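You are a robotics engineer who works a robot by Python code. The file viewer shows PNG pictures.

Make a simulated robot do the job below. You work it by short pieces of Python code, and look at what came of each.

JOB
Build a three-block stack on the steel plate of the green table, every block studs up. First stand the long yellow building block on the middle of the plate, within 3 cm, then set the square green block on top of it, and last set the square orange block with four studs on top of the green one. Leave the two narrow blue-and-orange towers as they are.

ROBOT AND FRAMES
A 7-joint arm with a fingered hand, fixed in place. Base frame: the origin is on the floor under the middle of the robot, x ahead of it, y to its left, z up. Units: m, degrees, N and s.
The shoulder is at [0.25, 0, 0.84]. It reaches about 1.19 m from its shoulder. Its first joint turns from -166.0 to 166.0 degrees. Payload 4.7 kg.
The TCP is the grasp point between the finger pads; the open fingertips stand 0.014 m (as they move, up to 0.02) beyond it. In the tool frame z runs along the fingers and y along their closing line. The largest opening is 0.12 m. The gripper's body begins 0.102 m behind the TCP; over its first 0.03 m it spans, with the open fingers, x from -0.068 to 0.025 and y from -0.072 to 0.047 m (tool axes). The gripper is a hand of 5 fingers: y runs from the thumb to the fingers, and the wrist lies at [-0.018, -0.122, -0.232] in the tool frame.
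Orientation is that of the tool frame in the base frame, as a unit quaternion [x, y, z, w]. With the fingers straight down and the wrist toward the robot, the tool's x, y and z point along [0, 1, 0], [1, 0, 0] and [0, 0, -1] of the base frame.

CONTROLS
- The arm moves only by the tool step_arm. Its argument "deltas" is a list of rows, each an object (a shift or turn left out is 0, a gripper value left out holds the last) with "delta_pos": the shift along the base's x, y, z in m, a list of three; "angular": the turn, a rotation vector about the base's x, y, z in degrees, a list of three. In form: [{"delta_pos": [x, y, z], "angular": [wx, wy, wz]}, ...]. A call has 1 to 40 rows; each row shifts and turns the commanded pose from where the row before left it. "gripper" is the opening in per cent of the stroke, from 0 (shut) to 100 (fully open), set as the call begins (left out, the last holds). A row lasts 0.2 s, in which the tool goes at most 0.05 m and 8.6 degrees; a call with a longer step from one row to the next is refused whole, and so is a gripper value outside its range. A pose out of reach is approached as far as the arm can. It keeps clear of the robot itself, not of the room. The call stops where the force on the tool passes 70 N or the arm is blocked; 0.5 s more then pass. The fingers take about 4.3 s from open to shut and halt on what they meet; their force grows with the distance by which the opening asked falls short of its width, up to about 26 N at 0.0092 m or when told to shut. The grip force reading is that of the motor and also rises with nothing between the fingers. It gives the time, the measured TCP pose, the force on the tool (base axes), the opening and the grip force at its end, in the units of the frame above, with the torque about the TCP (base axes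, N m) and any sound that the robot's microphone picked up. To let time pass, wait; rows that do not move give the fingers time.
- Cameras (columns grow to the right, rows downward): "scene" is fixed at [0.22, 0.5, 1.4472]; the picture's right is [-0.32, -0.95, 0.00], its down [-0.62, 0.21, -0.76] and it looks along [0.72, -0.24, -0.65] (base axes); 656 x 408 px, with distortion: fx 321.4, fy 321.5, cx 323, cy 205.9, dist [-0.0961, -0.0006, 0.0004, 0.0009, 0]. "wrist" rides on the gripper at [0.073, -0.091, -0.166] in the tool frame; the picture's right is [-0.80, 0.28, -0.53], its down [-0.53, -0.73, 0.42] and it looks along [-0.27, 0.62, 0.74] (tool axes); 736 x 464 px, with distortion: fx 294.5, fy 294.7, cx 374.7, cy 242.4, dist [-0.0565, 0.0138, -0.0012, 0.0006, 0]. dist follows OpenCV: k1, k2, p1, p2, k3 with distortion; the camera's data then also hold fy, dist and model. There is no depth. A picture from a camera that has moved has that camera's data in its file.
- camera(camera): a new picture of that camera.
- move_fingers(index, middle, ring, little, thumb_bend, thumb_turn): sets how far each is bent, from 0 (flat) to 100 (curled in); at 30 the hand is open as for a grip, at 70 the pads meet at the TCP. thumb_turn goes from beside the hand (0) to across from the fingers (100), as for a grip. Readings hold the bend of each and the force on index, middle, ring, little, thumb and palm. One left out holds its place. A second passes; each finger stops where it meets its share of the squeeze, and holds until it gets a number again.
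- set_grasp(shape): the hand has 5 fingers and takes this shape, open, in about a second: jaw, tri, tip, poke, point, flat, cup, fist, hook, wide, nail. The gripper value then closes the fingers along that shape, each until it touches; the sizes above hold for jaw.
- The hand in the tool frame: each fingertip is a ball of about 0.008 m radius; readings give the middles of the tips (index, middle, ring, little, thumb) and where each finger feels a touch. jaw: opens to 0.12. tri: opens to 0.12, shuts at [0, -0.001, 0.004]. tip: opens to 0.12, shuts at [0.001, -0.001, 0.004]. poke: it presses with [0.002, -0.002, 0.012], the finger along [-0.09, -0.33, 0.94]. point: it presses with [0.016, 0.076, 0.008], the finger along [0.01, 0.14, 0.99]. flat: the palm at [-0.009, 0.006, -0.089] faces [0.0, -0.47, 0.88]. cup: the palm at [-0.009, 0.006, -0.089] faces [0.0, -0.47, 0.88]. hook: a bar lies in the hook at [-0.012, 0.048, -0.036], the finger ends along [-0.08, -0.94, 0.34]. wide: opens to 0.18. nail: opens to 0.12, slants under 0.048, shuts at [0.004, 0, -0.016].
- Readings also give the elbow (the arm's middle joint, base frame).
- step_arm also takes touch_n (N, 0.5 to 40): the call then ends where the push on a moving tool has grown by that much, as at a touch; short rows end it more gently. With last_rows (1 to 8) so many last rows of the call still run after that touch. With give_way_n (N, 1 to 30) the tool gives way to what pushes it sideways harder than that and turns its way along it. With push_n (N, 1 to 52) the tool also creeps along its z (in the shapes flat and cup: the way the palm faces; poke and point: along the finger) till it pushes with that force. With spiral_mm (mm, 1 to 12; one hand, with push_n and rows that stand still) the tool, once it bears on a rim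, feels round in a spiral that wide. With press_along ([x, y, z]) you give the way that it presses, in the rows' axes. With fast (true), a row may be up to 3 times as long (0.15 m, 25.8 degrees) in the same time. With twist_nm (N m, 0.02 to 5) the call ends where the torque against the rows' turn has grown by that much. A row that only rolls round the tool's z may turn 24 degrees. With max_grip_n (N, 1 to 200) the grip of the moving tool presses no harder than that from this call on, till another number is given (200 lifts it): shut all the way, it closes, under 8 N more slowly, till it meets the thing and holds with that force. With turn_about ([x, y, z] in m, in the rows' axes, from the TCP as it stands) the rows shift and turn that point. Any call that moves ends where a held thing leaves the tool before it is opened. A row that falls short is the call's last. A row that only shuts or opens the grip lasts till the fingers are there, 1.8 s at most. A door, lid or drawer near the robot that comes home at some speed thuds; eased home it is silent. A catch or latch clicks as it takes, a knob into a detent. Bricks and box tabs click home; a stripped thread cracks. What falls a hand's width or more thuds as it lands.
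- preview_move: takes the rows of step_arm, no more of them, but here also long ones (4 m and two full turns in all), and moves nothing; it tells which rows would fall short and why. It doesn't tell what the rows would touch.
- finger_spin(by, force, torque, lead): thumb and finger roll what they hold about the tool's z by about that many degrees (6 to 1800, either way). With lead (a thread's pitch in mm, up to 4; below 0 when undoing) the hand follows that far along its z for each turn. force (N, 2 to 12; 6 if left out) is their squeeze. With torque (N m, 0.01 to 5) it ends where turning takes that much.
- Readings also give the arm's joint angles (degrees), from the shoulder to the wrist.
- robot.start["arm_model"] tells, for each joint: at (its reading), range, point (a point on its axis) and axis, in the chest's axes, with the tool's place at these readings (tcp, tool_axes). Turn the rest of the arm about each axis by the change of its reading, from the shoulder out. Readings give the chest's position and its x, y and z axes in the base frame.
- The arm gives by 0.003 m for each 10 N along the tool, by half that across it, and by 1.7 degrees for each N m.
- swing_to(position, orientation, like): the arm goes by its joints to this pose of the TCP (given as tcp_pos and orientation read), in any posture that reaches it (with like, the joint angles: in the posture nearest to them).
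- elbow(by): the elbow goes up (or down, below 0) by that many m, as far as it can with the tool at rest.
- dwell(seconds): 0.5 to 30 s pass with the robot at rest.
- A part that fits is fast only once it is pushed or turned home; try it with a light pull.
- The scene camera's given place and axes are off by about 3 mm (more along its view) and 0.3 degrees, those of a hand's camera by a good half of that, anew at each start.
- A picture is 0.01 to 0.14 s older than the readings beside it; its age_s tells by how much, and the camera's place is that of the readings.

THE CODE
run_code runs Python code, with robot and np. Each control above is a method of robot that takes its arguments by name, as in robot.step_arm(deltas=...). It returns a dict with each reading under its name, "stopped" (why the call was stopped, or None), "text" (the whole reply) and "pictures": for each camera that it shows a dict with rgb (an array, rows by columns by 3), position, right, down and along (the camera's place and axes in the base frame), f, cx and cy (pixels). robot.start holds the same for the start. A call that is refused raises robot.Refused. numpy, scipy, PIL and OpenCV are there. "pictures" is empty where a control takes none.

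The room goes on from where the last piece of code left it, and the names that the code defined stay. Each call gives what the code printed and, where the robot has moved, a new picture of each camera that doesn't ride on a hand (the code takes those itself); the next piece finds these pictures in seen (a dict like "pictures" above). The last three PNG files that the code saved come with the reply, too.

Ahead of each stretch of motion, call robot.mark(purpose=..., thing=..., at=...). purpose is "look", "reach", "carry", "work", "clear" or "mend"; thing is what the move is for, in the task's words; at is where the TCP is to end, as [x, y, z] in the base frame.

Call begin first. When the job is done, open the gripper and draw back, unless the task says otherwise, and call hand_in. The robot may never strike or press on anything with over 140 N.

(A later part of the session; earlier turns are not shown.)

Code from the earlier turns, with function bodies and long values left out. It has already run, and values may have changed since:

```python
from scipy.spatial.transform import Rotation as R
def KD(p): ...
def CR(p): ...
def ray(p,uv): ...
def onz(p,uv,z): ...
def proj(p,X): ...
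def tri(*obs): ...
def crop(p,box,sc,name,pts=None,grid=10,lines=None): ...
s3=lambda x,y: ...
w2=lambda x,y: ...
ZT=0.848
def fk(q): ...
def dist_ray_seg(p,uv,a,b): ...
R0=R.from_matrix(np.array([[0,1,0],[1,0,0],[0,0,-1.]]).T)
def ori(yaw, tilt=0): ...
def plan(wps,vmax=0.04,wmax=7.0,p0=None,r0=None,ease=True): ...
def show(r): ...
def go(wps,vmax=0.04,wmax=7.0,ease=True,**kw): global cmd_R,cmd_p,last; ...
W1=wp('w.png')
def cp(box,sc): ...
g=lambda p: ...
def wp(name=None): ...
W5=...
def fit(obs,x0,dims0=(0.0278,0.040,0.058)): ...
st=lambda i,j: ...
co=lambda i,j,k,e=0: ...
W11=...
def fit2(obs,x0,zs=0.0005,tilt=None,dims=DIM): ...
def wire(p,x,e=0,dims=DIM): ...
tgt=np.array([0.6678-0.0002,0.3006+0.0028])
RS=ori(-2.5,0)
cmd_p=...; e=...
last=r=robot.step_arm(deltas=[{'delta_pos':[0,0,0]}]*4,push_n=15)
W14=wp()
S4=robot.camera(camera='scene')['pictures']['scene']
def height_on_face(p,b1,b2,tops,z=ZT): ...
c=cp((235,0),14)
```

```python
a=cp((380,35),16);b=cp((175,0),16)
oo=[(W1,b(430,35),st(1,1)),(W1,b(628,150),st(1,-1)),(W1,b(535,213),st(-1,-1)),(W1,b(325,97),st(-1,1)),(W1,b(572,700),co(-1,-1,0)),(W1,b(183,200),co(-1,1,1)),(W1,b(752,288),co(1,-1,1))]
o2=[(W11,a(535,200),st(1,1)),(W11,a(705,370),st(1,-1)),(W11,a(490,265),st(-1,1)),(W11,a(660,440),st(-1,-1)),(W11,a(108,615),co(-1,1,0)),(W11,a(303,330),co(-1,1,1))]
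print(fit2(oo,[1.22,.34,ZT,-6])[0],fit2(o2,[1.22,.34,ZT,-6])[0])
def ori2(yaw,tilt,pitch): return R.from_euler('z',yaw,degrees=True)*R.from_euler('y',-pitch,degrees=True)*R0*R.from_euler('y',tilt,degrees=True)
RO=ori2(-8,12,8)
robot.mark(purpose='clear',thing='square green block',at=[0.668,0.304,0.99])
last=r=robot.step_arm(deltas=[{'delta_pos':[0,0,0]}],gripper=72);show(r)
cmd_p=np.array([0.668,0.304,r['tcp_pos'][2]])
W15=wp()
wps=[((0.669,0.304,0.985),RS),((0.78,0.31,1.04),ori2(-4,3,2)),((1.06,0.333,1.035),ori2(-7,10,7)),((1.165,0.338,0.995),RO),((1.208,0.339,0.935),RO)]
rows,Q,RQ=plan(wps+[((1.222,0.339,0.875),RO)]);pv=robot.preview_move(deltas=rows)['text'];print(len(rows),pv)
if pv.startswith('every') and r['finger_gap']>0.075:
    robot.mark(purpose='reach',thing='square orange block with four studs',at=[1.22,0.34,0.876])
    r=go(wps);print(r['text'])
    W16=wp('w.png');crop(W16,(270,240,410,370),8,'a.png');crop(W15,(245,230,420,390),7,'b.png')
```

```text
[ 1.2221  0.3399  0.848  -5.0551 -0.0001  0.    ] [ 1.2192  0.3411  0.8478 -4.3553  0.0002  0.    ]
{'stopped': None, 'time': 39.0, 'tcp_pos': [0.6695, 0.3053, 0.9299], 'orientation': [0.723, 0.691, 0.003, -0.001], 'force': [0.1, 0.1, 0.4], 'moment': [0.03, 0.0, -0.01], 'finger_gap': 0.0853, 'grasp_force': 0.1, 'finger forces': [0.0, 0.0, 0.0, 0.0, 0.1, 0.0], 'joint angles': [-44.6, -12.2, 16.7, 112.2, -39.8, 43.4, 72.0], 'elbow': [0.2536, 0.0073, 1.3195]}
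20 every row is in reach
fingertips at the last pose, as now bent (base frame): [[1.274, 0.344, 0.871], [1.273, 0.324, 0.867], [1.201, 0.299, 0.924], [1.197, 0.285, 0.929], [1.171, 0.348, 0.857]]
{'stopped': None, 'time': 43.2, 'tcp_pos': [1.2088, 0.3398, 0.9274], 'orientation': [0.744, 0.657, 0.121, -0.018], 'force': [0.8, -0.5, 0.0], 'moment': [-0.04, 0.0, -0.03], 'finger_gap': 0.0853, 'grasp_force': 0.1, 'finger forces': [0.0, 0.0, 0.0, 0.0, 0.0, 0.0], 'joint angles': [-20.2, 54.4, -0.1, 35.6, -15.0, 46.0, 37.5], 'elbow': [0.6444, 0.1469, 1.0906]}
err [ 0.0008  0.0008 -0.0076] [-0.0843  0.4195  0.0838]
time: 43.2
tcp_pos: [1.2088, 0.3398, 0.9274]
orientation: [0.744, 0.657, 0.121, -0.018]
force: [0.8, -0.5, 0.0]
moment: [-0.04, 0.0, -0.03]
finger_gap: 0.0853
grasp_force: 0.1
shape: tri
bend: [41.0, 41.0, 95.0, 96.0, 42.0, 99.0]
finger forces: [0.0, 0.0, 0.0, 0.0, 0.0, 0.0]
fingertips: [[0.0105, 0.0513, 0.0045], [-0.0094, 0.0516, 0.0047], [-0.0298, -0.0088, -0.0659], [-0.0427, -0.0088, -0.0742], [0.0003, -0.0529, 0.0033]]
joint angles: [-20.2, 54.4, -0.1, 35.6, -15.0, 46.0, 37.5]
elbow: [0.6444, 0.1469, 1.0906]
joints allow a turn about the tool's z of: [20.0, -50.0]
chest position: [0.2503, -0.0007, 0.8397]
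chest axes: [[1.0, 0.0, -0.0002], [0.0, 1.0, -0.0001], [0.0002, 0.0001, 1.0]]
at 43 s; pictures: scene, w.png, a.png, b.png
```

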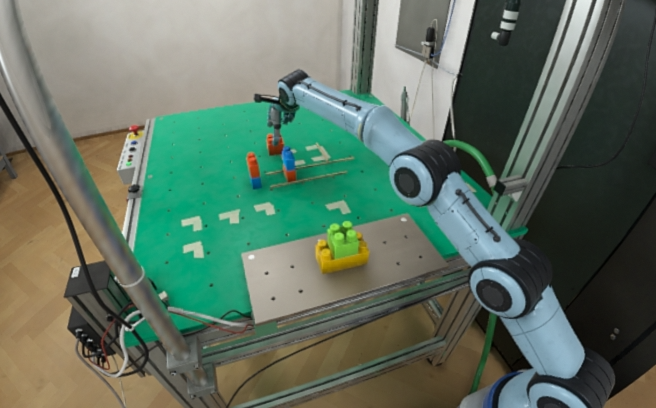

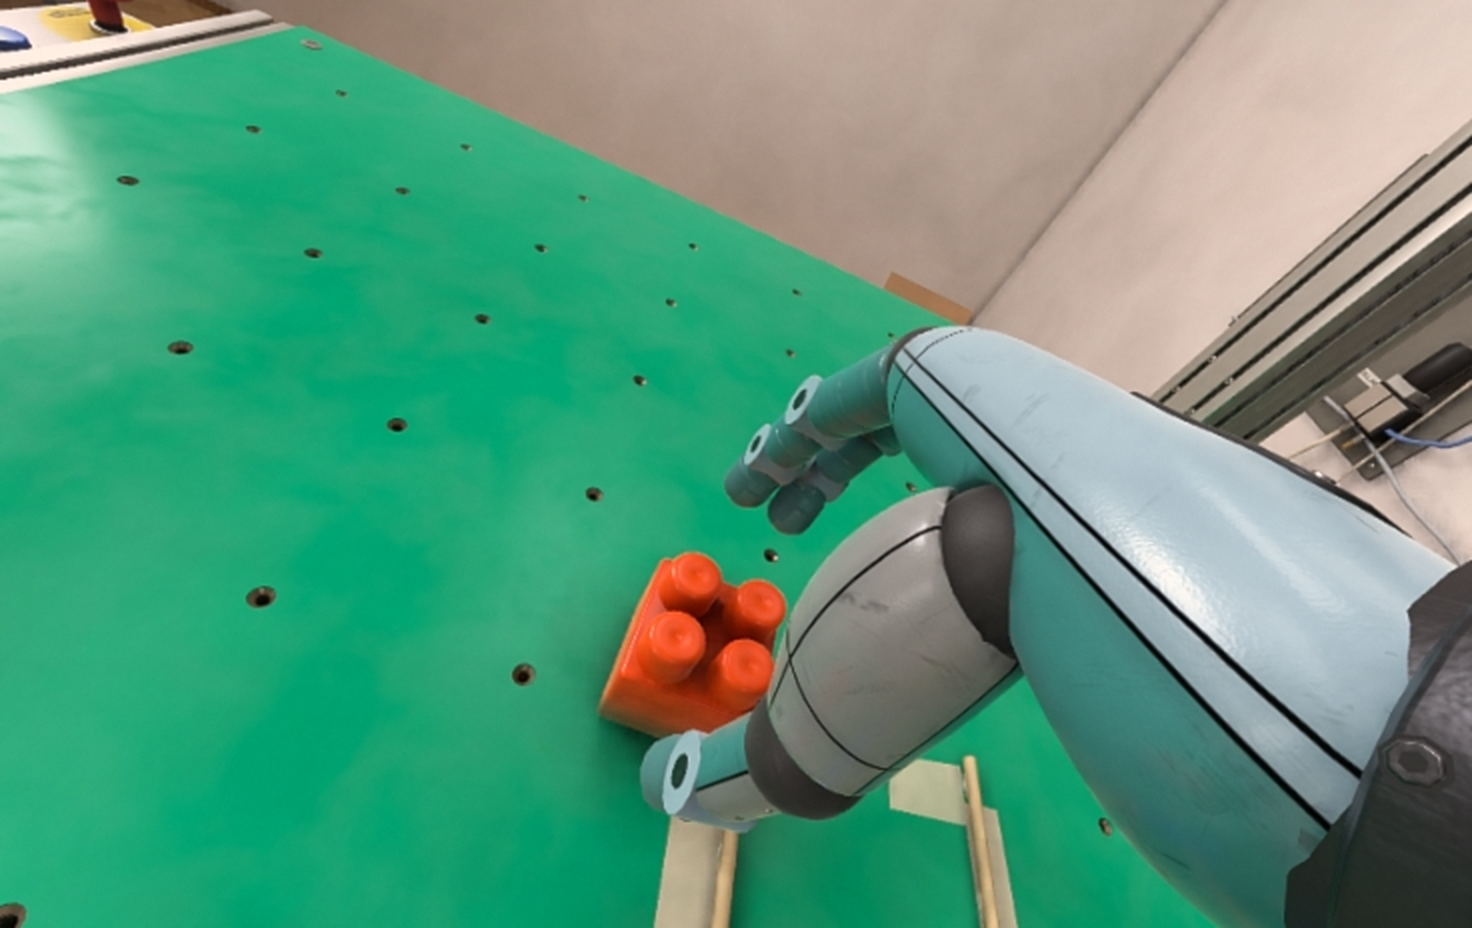

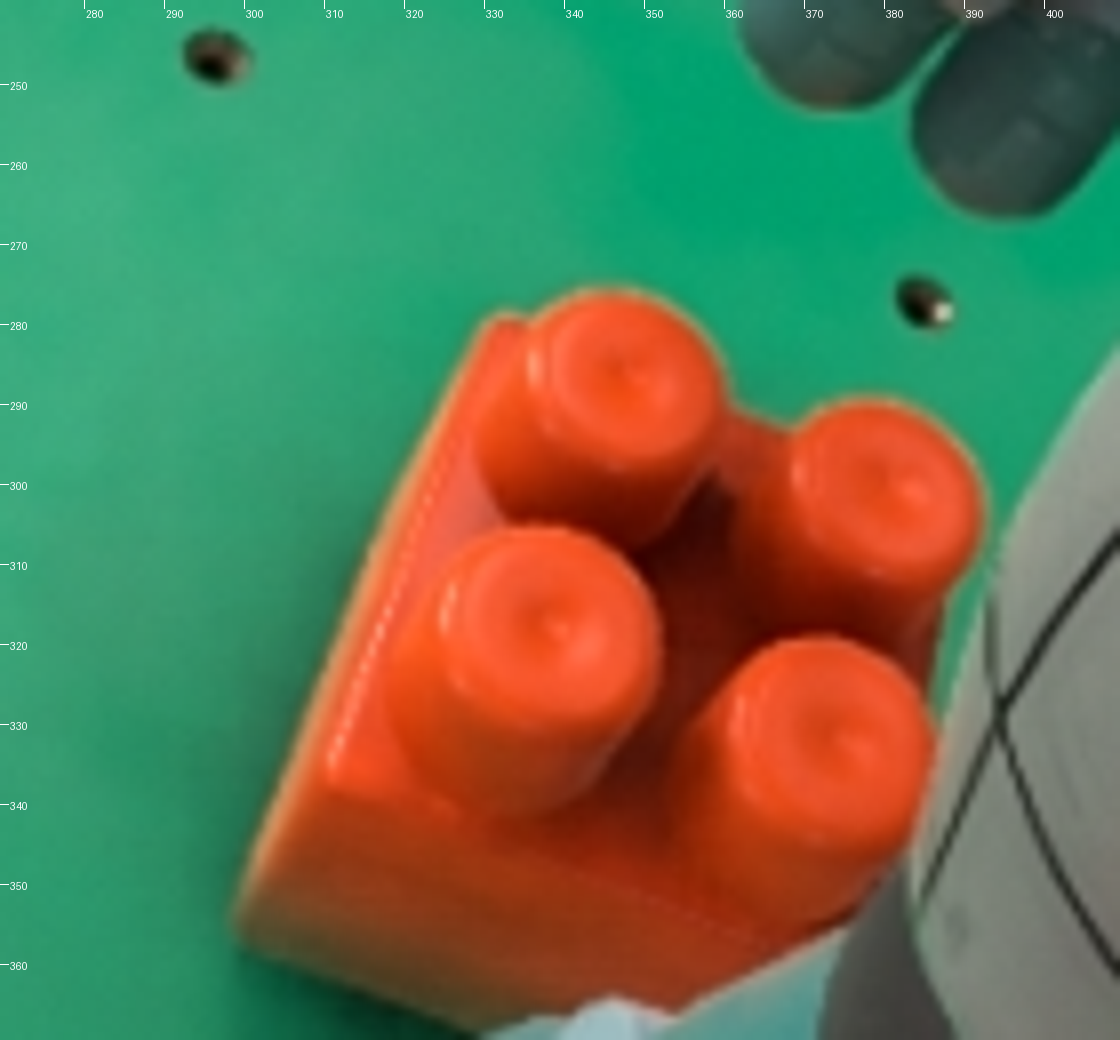

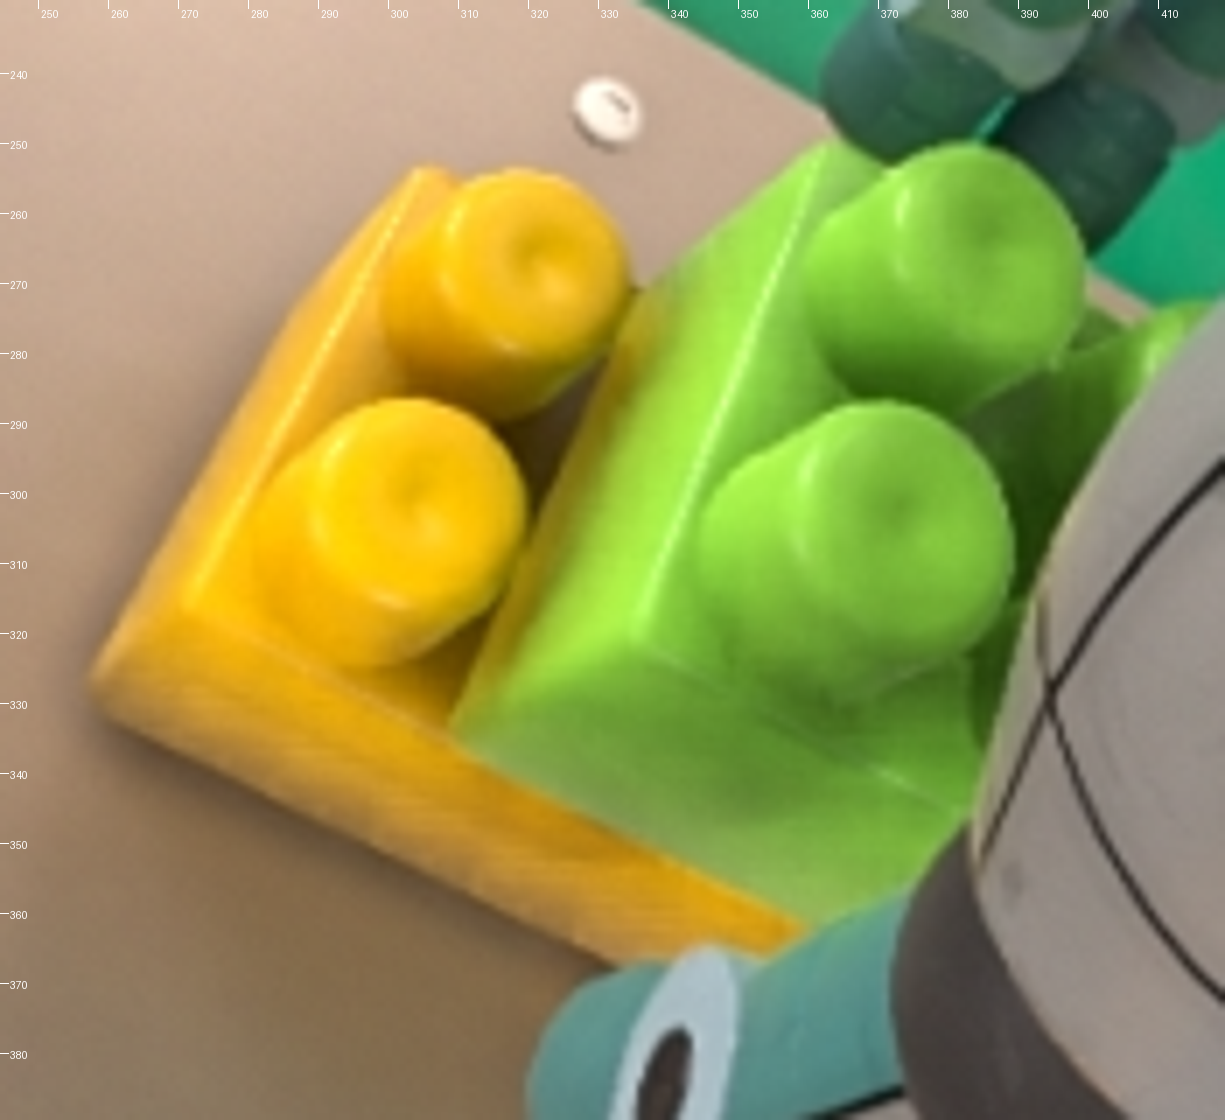

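```python
cmd_p=cmd_p+[0,0,-0.0075]
S5=seen['scene']
a=cp((270,240),8)
oo=[(W16,a(625,370),st(1,1)),(W16,a(890,482),st(1,-1)),(W16,a(835,735),st(-1,-1)),(W16,a(552,620),st(-1,1)),(W16,a(226,938),co(-1,1,0)),(W16,a(320,778),co(-1,1,1)),(W16,a(495,305),co(1,1,1))]
xo,ro=fit2(oo,[1.22,.34,ZT,-5]);print(xo,ro);print(fit2(oo,[1.22,.34,ZT,-5],0.003,1))
xa=RO.apply([1,0,0]);print(np.degrees(np.arctan2(-xa[0],xa[1])))
print('stick',[onz(W16,w2(*q),ZT+.004) for q in [(730,835),(720,925)]], onz(W1,cp((175,0),16)(682,612),ZT+.005))
a=cp((245,230),7)
og=[(W15,a(987,243),st(1,1)),(W15,a(903,520),st(-1,1)),(W15,a(632,642),co(-1,1,1)),(W15,a(440,735),co(-1,1,0)),(W15,a(828,128),co(1,1,1)),(W15,a(640,290),co(1,1,0))]
oy=[(W15,a(537,260),st(1,3)),(W15,a(420,500),st(-1,3)),(W15,a(182,608),co(-1,1,1,.028)),(W15,a(80,692),co(-1,1,0,.028)),(W15,a(425,157),co(1,1,1,.028))]
print(fit2(og,[.668,.303,.901,-2]),fit2(oy,[.668,.303,.859,-2]))
```

```text
[ 1.218   0.3383  0.8479 -4.7027 -0.0001 -0.    ] [ 0.3  0.4  0.1 -0.2  0.5 -0.1 -0.2  0.3 -0.2 -0.1 -0.2 -0.3 -0.3 -0.
 -0.1 -0.  -0. ]
(array([ 1.2182,  0.3381,  0.8475, -4.7761, -0.1915, -0.0132]), array([ 0.3,  0.4,  0. , -0.2,  0.4, -0.1, -0.3,  0.3, -0. , -0.1, -0.2,
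       -0.4, -0.3,  0.1, -0.1, -0.1, -0. ]))
-6.305561477439479
stick [array([1.16  , 0.3061, 0.852 ]), array([1.1309, 0.3059, 0.852 ])] [1.2202 0.3086 0.853 ]
(array([ 0.6688,  0.3023,  0.901 , -1.7544,  0.0001, -0.0001]), array([ 0.6,  0.3,  0.5, -0.2, -0.8, -0.5,  0.5,  0.4, -0.6,  0.5, -0.1,
       -0.4, -0. ,  0. , -0. ])) (array([ 0.6686,  0.3023,  0.8591, -2.0934,  0.0002, -0.0002]), array([ 0.1,  0.2,  0.2,  0.1, -0.3, -0.8,  0.3,  0.5, -0.3,  0.2,  0.1,
        0. , -0. ]))
at 43 s; pictures: none, as the robot has not moved
```

```python
RO=ori2(-6.4,12,8)
robot.mark(purpose='reach',thing='square orange block with four studs',at=[1.2195,0.3375,0.876])
r=go([((1.218,0.3372,0.905),RO),((1.219,0.337,0.876),RO)],vmax=0.018)
W17=wp('w.png')
if not r['stopped'] and max(r['finger forces'])<1:
    last=r=robot.step_arm(deltas=[{'delta_pos':[0,0,0]}],gripper=0,max_grip_n=20);print(r['text'])
    W18=wp('w2.png')
```

```text
{'stopped': None, 'time': 44.5, 'tcp_pos': [1.2194, 0.3391, 0.8763], 'orientation': [0.735, 0.667, 0.121, -0.019], 'force': [0.4, 0.0, -0.9], 'moment': [0.03, 0.0, 0.02], 'finger_gap': 0.0853, 'grasp_force': 0.1, 'finger forces': [0.0, 0.0, 0.0, 0.0, 0.0, 0.0], 'joint angles': [-19.7, 55.3, 2.1, 37.2, -14.3, 40.9, 36.3], 'elbow': [0.6529, 0.1454, 1.0754]}
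err [0.0004 0.0021 0.0003] [-0.1297  0.3465  0.0275]
time: 46.7
tcp_pos: [1.2193, 0.3391, 0.8764]
orientation: [0.735, 0.667, 0.121, -0.019]
force: [-0.4, -0.1, -0.2]
mean force: [0.21, -0.01, -0.05]
moment: [0.05, 0.02, 0.01]
finger_gap: 0.0485
grasp_force: 20.4
shape: tri
bend: [54.0, 54.0, 99.0, 100.0, 55.0, 100.0]
finger forces: [9.2, 9.0, 0.0, 0.0, 18.2, 0.1]
fingertips: [[0.0109, 0.0328, 0.0052], [-0.0107, 0.0327, 0.0053], [-0.0304, -0.0082, -0.0732], [-0.0437, -0.0085, -0.0802], [0.0009, -0.0351, 0.0031]]
touch: [[0.0111, 0.0272, 0.0036], [-0.0091, 0.0267, 0.0041], -, -, [0.0004, -0.0299, 0.0038]]
joint angles: [-19.7, 55.3, 2.1, 37.2, -14.3, 41.0, 36.3]
elbow: [0.6529, 0.1454, 1.0754]
joints allow a turn about the tool's z of: [20.0, -50.0]
chest position: [0.2503, -0.0007, 0.8397]
chest axes: [[1.0, 0.0, -0.0001], [0.0, 1.0, -0.0001], [0.0001, 0.0001, 1.0]]
at 47 s; pictures: scene, w.png, w2.png
```

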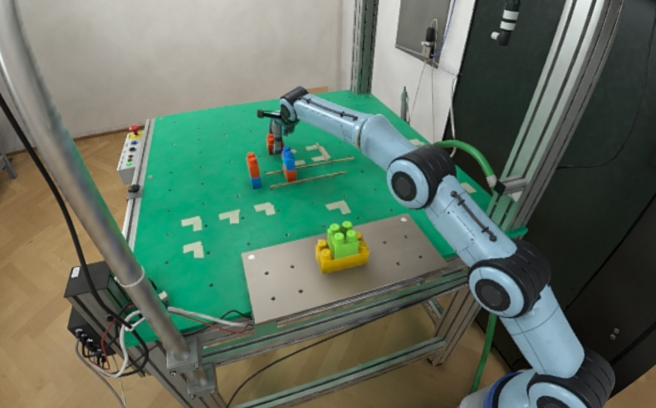

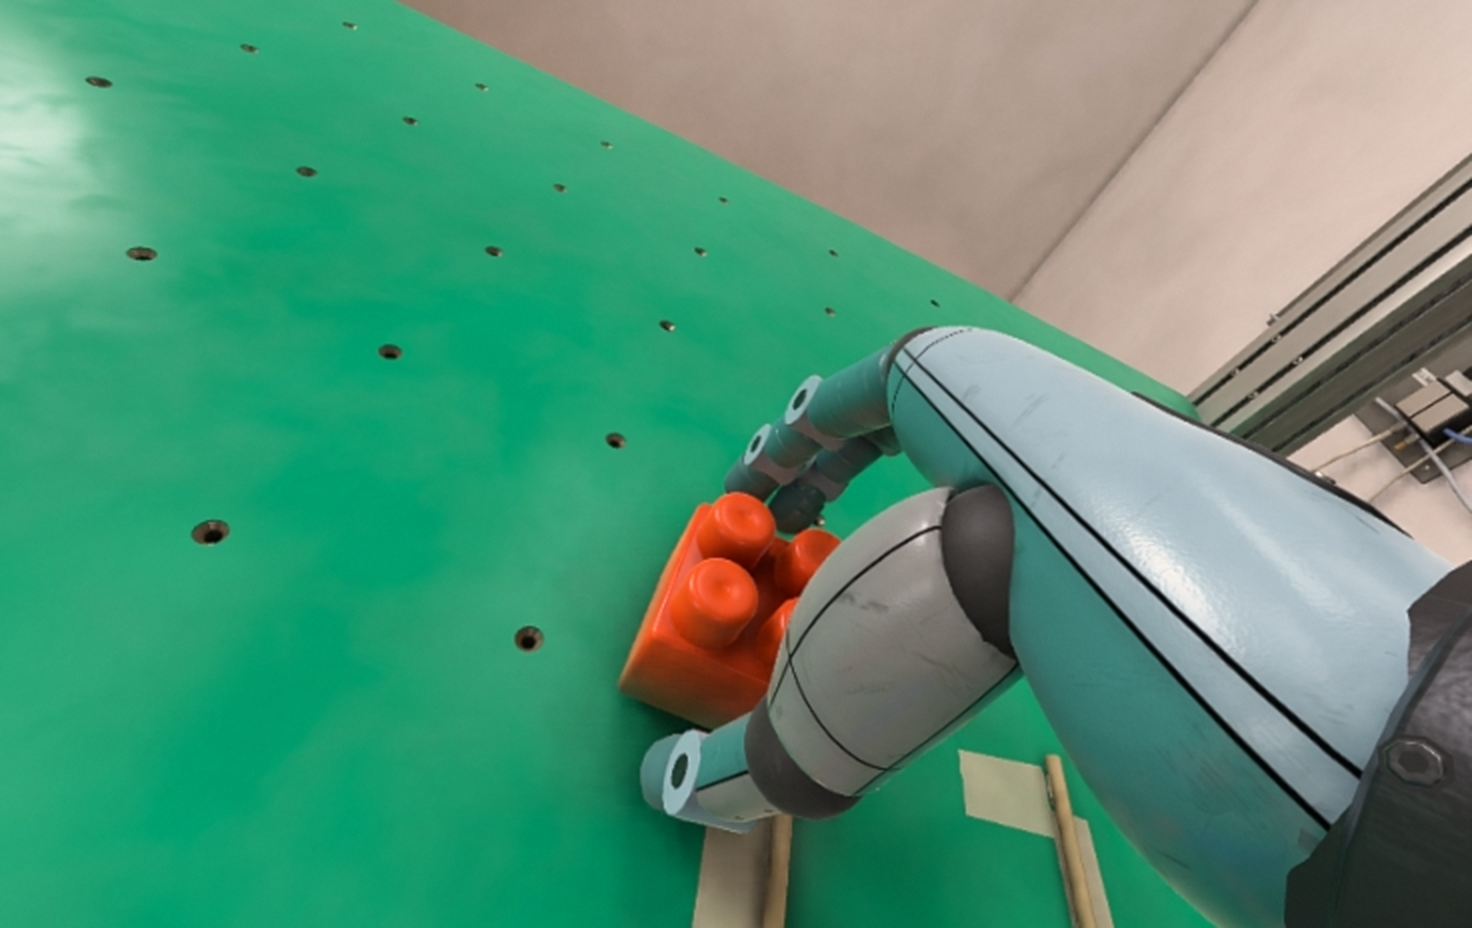

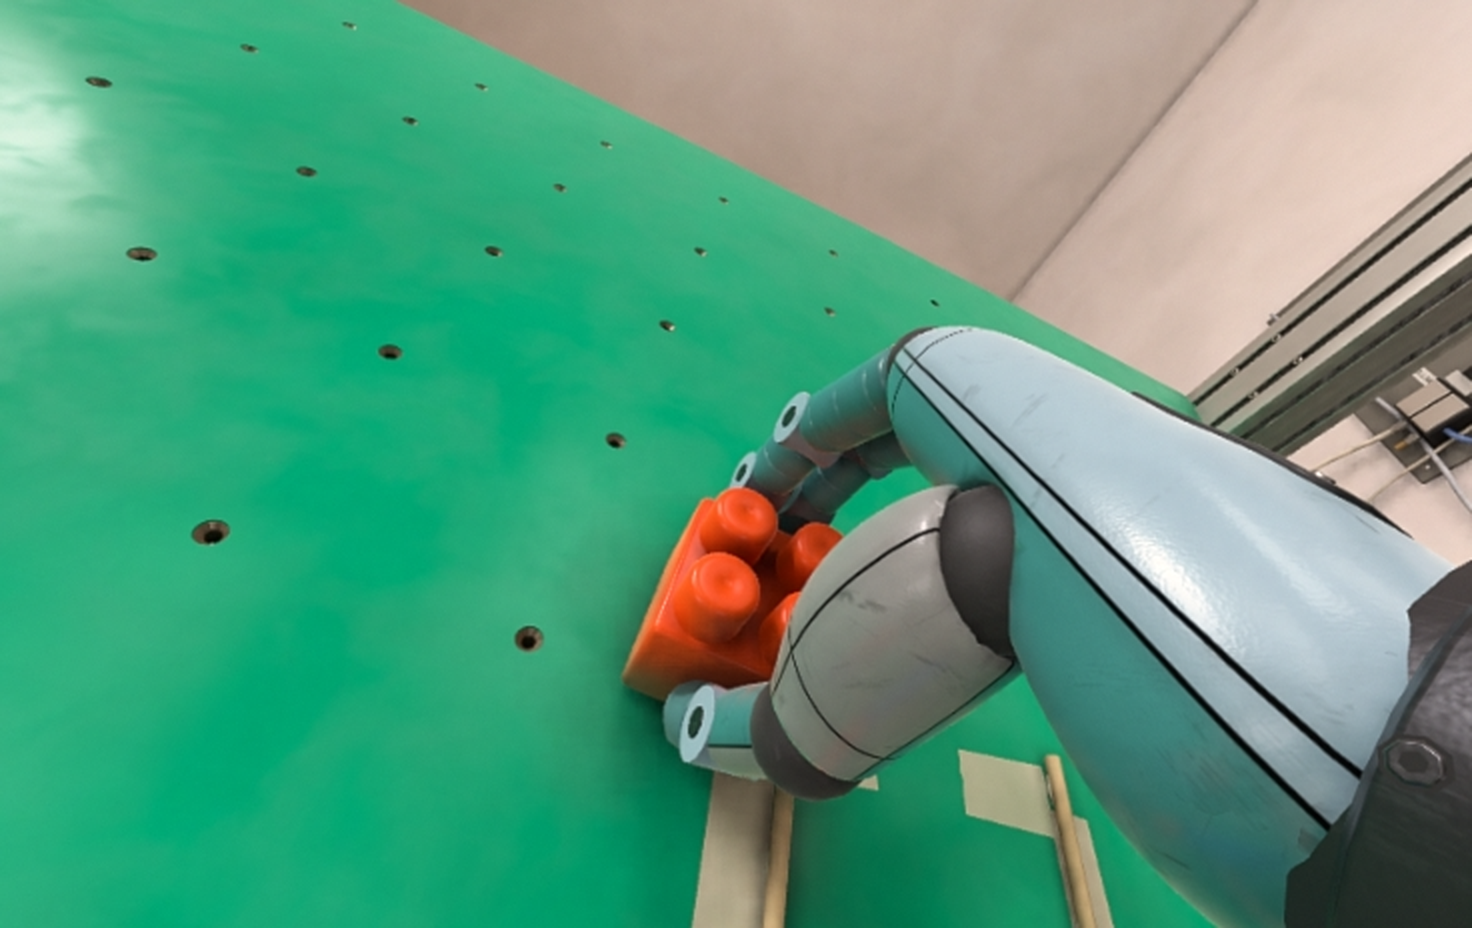

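```python
robot.mark(purpose='carry',thing='square orange block with four studs',at=[0.6685,0.303,0.972])
RT=ori2(-3.6,12,8)
wps=[((1.214,0.337,0.915),RO),((1.165,0.336,1.01),RO),((1.06,0.33,1.045),ori2(-6,12,8)),((0.76,0.309,1.05),RT),((0.677,0.303,1.032),RT),((0.6685,0.303,1.002),RT)]
rows,Q,RQ=plan(wps+[((0.6685,0.303,0.965),RT)],0.038);pv=robot.preview_move(deltas=rows)['text'];print(len(rows),pv)
if pv.startswith('every'):
    r=go(wps,0.038);print(r['text'])
    W19=wp('w.png')
    S6=robot.camera(camera='scene')['pictures']['scene']
    crop(W19,(240,235,425,410),6,'a.png');crop(S6,(300,185,390,280),11,'b.png')
```

```text
21 every row is in reach
fingertips at the last pose, as now bent (base frame): [[0.703, 0.314, 0.966], [0.702, 0.293, 0.962], [0.65, 0.261, 1.028], [0.648, 0.246, 1.032], [0.635, 0.307, 0.956]]
{'stopped': None, 'time': 51.3, 'tcp_pos': [0.6705, 0.3023, 1.0002], 'orientation': [0.719, 0.684, 0.123, -0.021], 'force': [-0.6, -0.2, -0.7], 'moment': [0.01, -0.01, 0.02], 'finger_gap': 0.0486, 'grasp_force': 20.4, 'finger forces': [9.4, 9.2, 0.0, 0.1, 18.7, 0.0], 'joint angles': [-43.2, -20.3, 16.5, 114.0, -42.3, 36.6, 77.4], 'elbow': [0.2058, -0.0394, 1.3162]}
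err [ 0.002  -0.0007 -0.0018] [-0.0191  0.0685 -0.0948]
time: 51.3
tcp_pos: [0.6705, 0.3023, 1.0002]
orientation: [0.719, 0.684, 0.123, -0.021]
force: [-0.6, -0.2, -0.7]
moment: [0.01, -0.01, 0.02]
finger_gap: 0.0486
grasp_force: 20.4
shape: tri
bend: [54.0, 54.0, 100.0, 100.0, 55.0, 100.0]
finger forces: [9.4, 9.2, 0.0, 0.1, 18.7, 0.0]
fingertips: [[0.0109, 0.0328, 0.0052], [-0.01, 0.0328, 0.0044], [-0.0304, -0.0053, -0.078], [-0.0437, -0.0054, -0.0843], [0.0009, -0.0351, 0.0031]]
touch: [[0.011, 0.0271, 0.0038], [-0.0106, 0.0268, 0.004], -, -, [-0.0003, -0.0291, 0.0042]]
joint angles: [-43.2, -20.3, 16.5, 114.0, -42.3, 36.6, 77.4]
elbow: [0.2058, -0.0394, 1.3162]
joints allow a turn about the tool's z of: [130.0, -20.0]
chest position: [0.2503, -0.0008, 0.8397]
chest axes: [[1.0, 0.0, -0.0001], [0.0, 1.0, 0.0], [0.0001, 0.0, 1.0]]
at 51 s; pictures: scene, w.png, a.png, b.png
```

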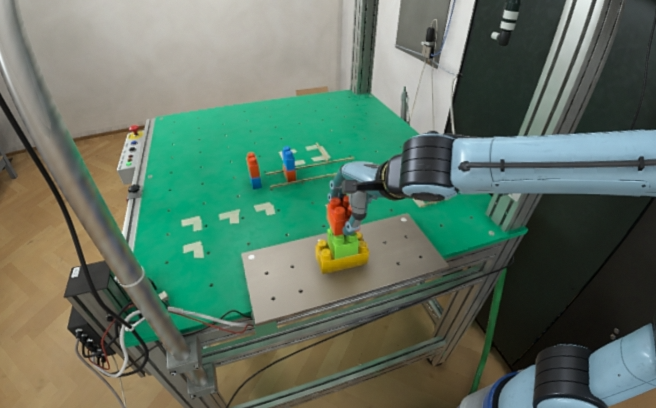

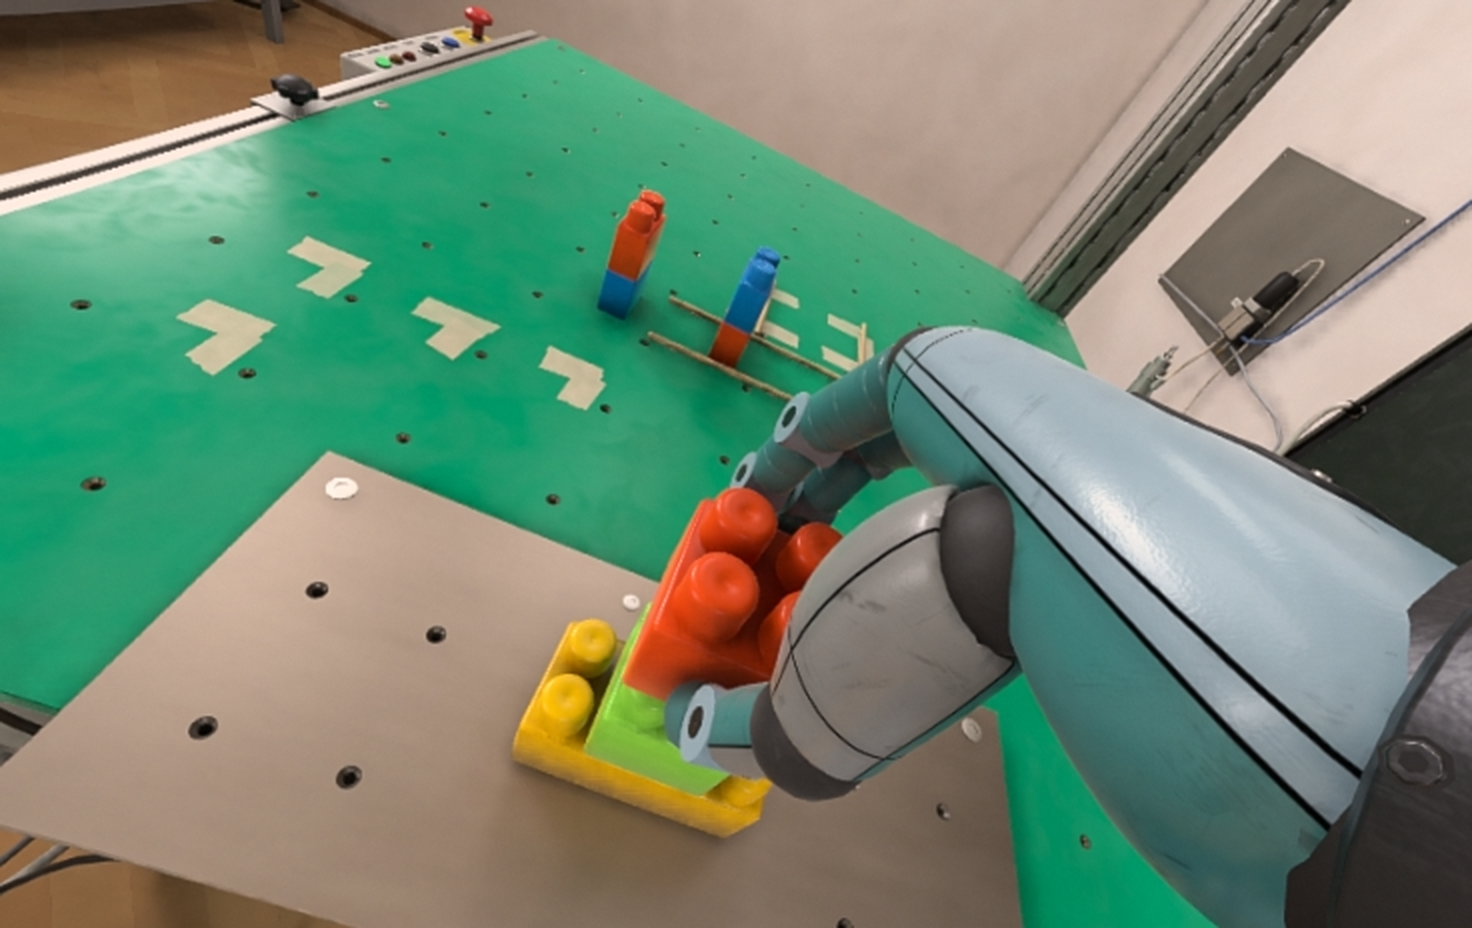

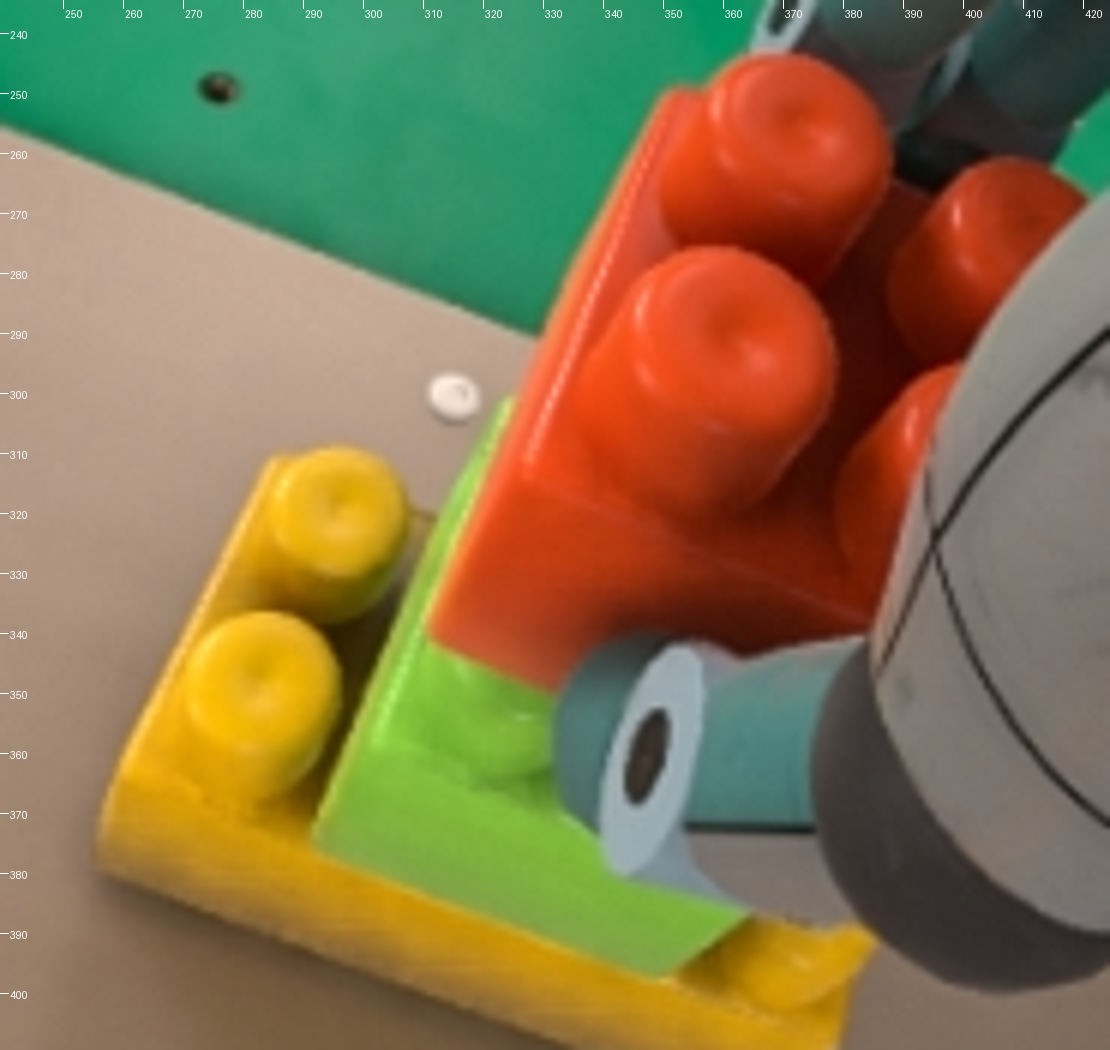

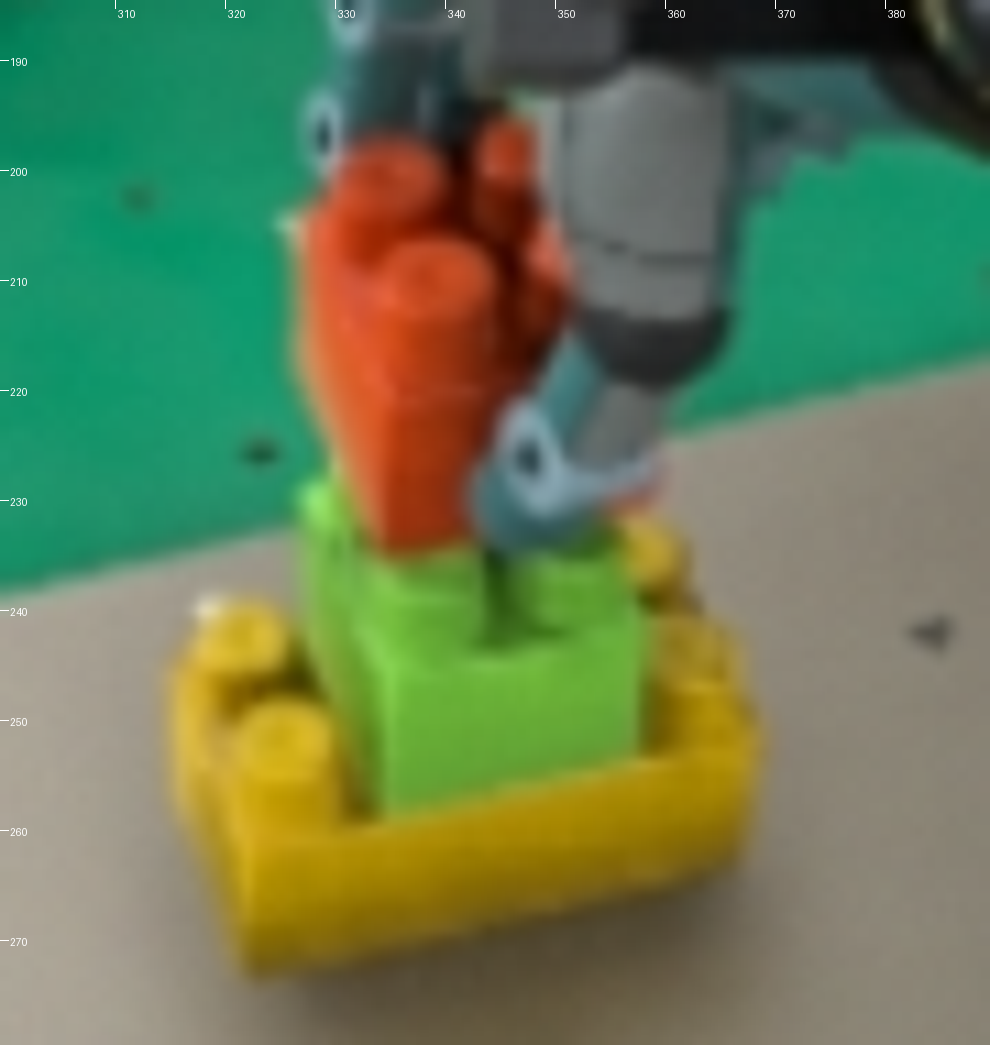

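```python
a=cp((240,235),6)
oo=[(W19,a(798,130),st(1,1)),(W19,a(732,338),st(-1,1)),(W19,a(1035,233),st(1,-1)),(W19,a(517,477),co(-1,1,1)),(W19,a(423,638),co(-1,1,0)),(W19,a(673,77),co(1,1,1))]
og=[(W19,a(368,748),co(-1,1,1)),(W19,a(307,846),co(-1,1,0)),(W19,a(505,390),co(1,1,1)),(W19,a(665,985),co(-1,-1,0))]
oy=[(W19,a(342,503),st(1,3)),(W19,a(266,683),st(-1,3)),(W19,a(118,772),co(-1,1,1,.028)),(W19,a(90,866),co(-1,1,0,.028)),(W19,a(275,448),co(1,1,1,.028)),(W19,w2(724,838),co(-1,-1,0,.028))]
xo,ro=fit2(oo,[.67,.302,0.9718,-2],tilt=1);xg,rg=fit2(og,[.668,.303,.902,-2]);xy,ry=fit2(oy,[.668,.303,.860,-2])
print(xo,ro);print(xg,rg);print(xy,ry)
crop(W19,(240,235,425,425),6,'a.png',lines=wire(W19,xy,.028)+wire(W19,xg)+wire(W19,xo))
S6c=dict(S6);S6c['cx']-=1.3;S6c['cy']-=0.9
crop(S6,(300,185,390,280),11,'b.png',lines=wire(S6c,xg)+wire(S6c,xo))
```

```text
[ 0.6712  0.3033  0.972  -2.3248 -0.3652 -1.4175] [ 0.2 -0.3  0.3  0.  -0.1  0.1 -0.1 -0.2  0.  -0.1 -0.3  0.6  0.2 -0.2
 -0.7]
[ 0.6683  0.3032  0.9021 -1.7458 -0.0001 -0.    ] [-0.1 -0.2 -0.1  0.6  0.4  0.1 -0.2 -0.5  0.1 -0.  -0. ]
[ 0.6684  0.3032  0.86   -2.116   0.0002  0.0002] [ 0.1  0.8 -0.3 -0.5 -0.4  0.3 -0.2 -0.6  0.4  0.2  0.6 -0.2 -0.   0.
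  0. ]
at 51 s; pictures: a.png, b.png
```

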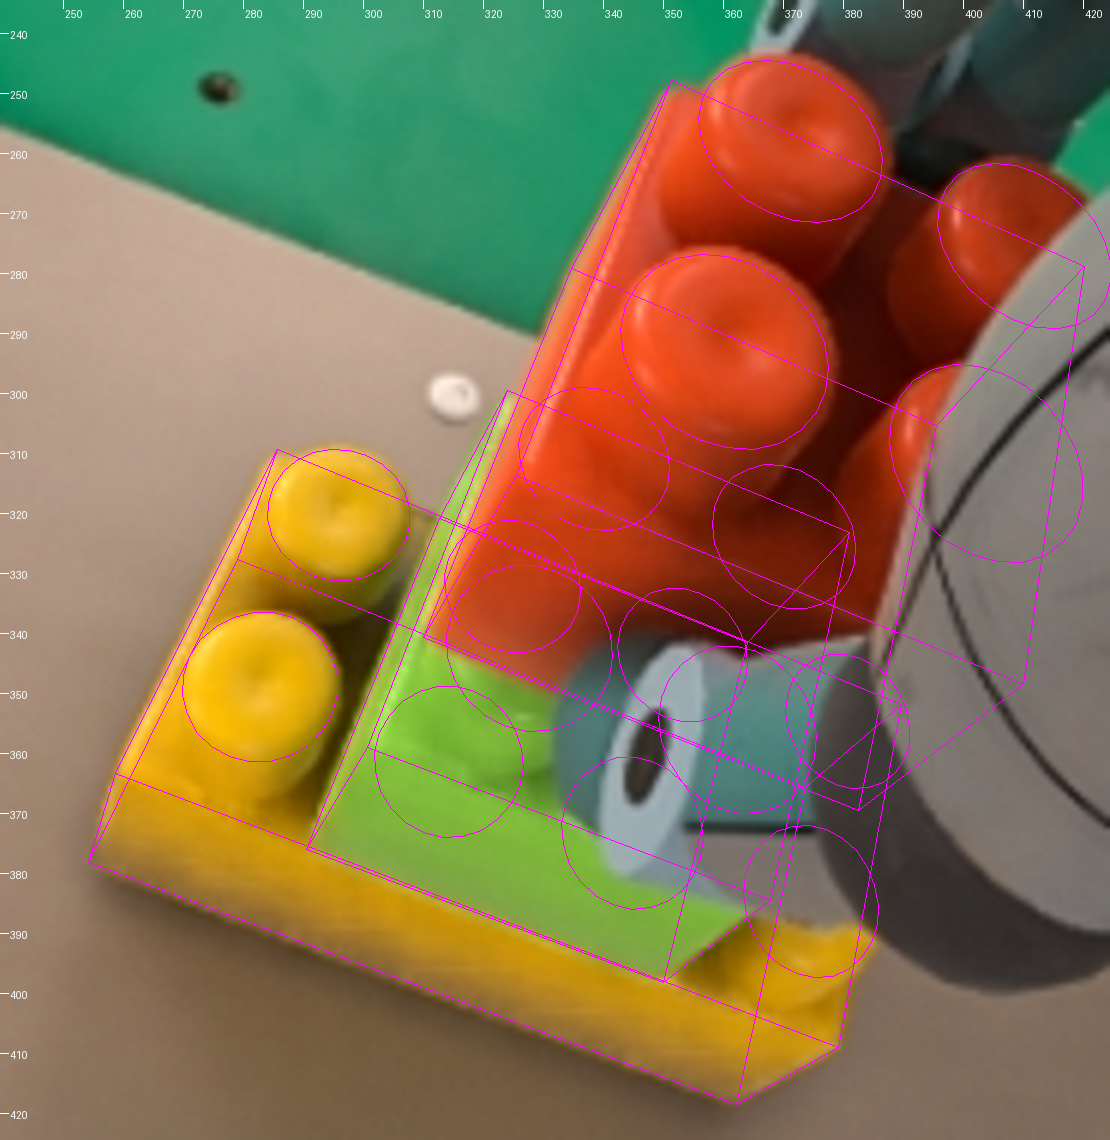

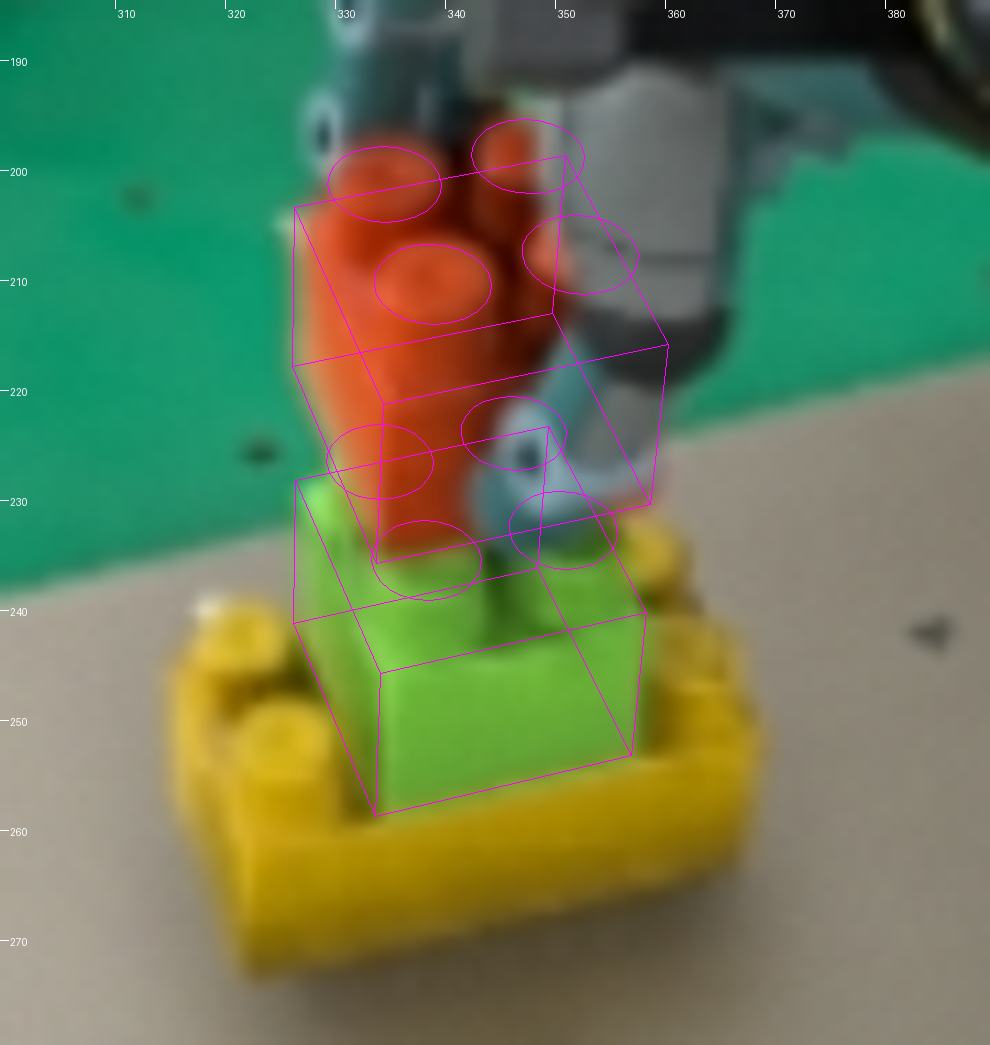

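```python
tgt=np.array([0.6705-0.0022,0.3022])
RT2=R.from_rotvec([0.2,0.9,0.4],degrees=True)*RT
r=go([((0.6668,0.3025,0.9945),RT2)],0.005,ease=False)
e=tgt-np.array(r['tcp_pos'][:2]);print('left',e)
if np.linalg.norm(e)<0.003 and r['tcp_pos'][2]>0.990:
    e=e*0.7+[0,-0.0005]
    last=r=robot.step_arm(deltas=[{'delta_pos':[e[0],e[1],-0.002]}]+[{'delta_pos':[0,0,-0.003]}]*9,touch_n=8);print(r['text'])
    cmd_p=np.array([cmd_p[0]+e[0],cmd_p[1]+e[1],r['tcp_pos'][2]])
    W20=wp('w.png');S7=robot.camera(camera='scene')['pictures']['scene']
    crop(W20,(240,235,425,425),6,'a.png');crop(S7,(300,185,390,280),11,'b.png')
```

```text
{'stopped': None, 'time': 52.2, 'tcp_pos': [0.6672, 0.304, 0.9932], 'orientation': [0.717, 0.686, 0.119, -0.028], 'force': [-0.3, -0.1, -1.5], 'moment': [0.02, -0.01, -0.02], 'finger_gap': 0.0486, 'grasp_force': 20.3, 'finger forces': [9.3, 9.3, 0.0, 0.1, 18.7, 0.1], 'joint angles': [-42.8, -20.3, 16.6, 114.6, -40.9, 35.7, 76.3], 'elbow': [0.2056, -0.0398, 1.3161]}
err [ 0.0004  0.0015 -0.0013] [ 0.0192  0.014  -0.0648]
left [ 0.0011 -0.0018]
time: 55.0
tcp_pos: [0.6683, 0.2999, 0.9706]
orientation: [0.717, 0.686, 0.118, -0.028]
force: [0.6, 0.0, 1.8]
moment: [0.01, 0.0, -0.01]
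finger_gap: 0.048
grasp_force: 19.8
shape: tri
bend: [54.0, 54.0, 100.0, 100.0, 55.0, 100.0]
finger forces: [9.7, 9.6, 0.0, 0.1, 18.8, 0.0]
fingertips: [[0.0109, 0.0328, 0.0052], [-0.0105, 0.033, 0.0043], [-0.0304, -0.0053, -0.078], [-0.0437, -0.0054, -0.0843], [-0.0013, -0.0341, 0.003]]
touch: [[0.011, 0.0272, 0.0038], [-0.0111, 0.0271, 0.0034], -, -, [-0.0016, -0.0284, 0.0033]]
joint angles: [-42.5, -20.7, 18.6, 115.9, -43.5, 33.3, 79.3]
elbow: [0.212, -0.0377, 1.3122]
joints allow a turn about the tool's z of: [130.0, -10.0]
chest position: [0.2503, -0.0008, 0.8397]
chest axes: [[1.0, 0.0, -0.0001], [0.0, 1.0, 0.0], [0.0001, 0.0, 1.0]]
stopped in row 10: the force on the tool changed by as much as was asked; the commanded pose now lies on the row's line, as far along as the tool got
at 55 s; pictures: scene, w.png, a.png, b.png
```

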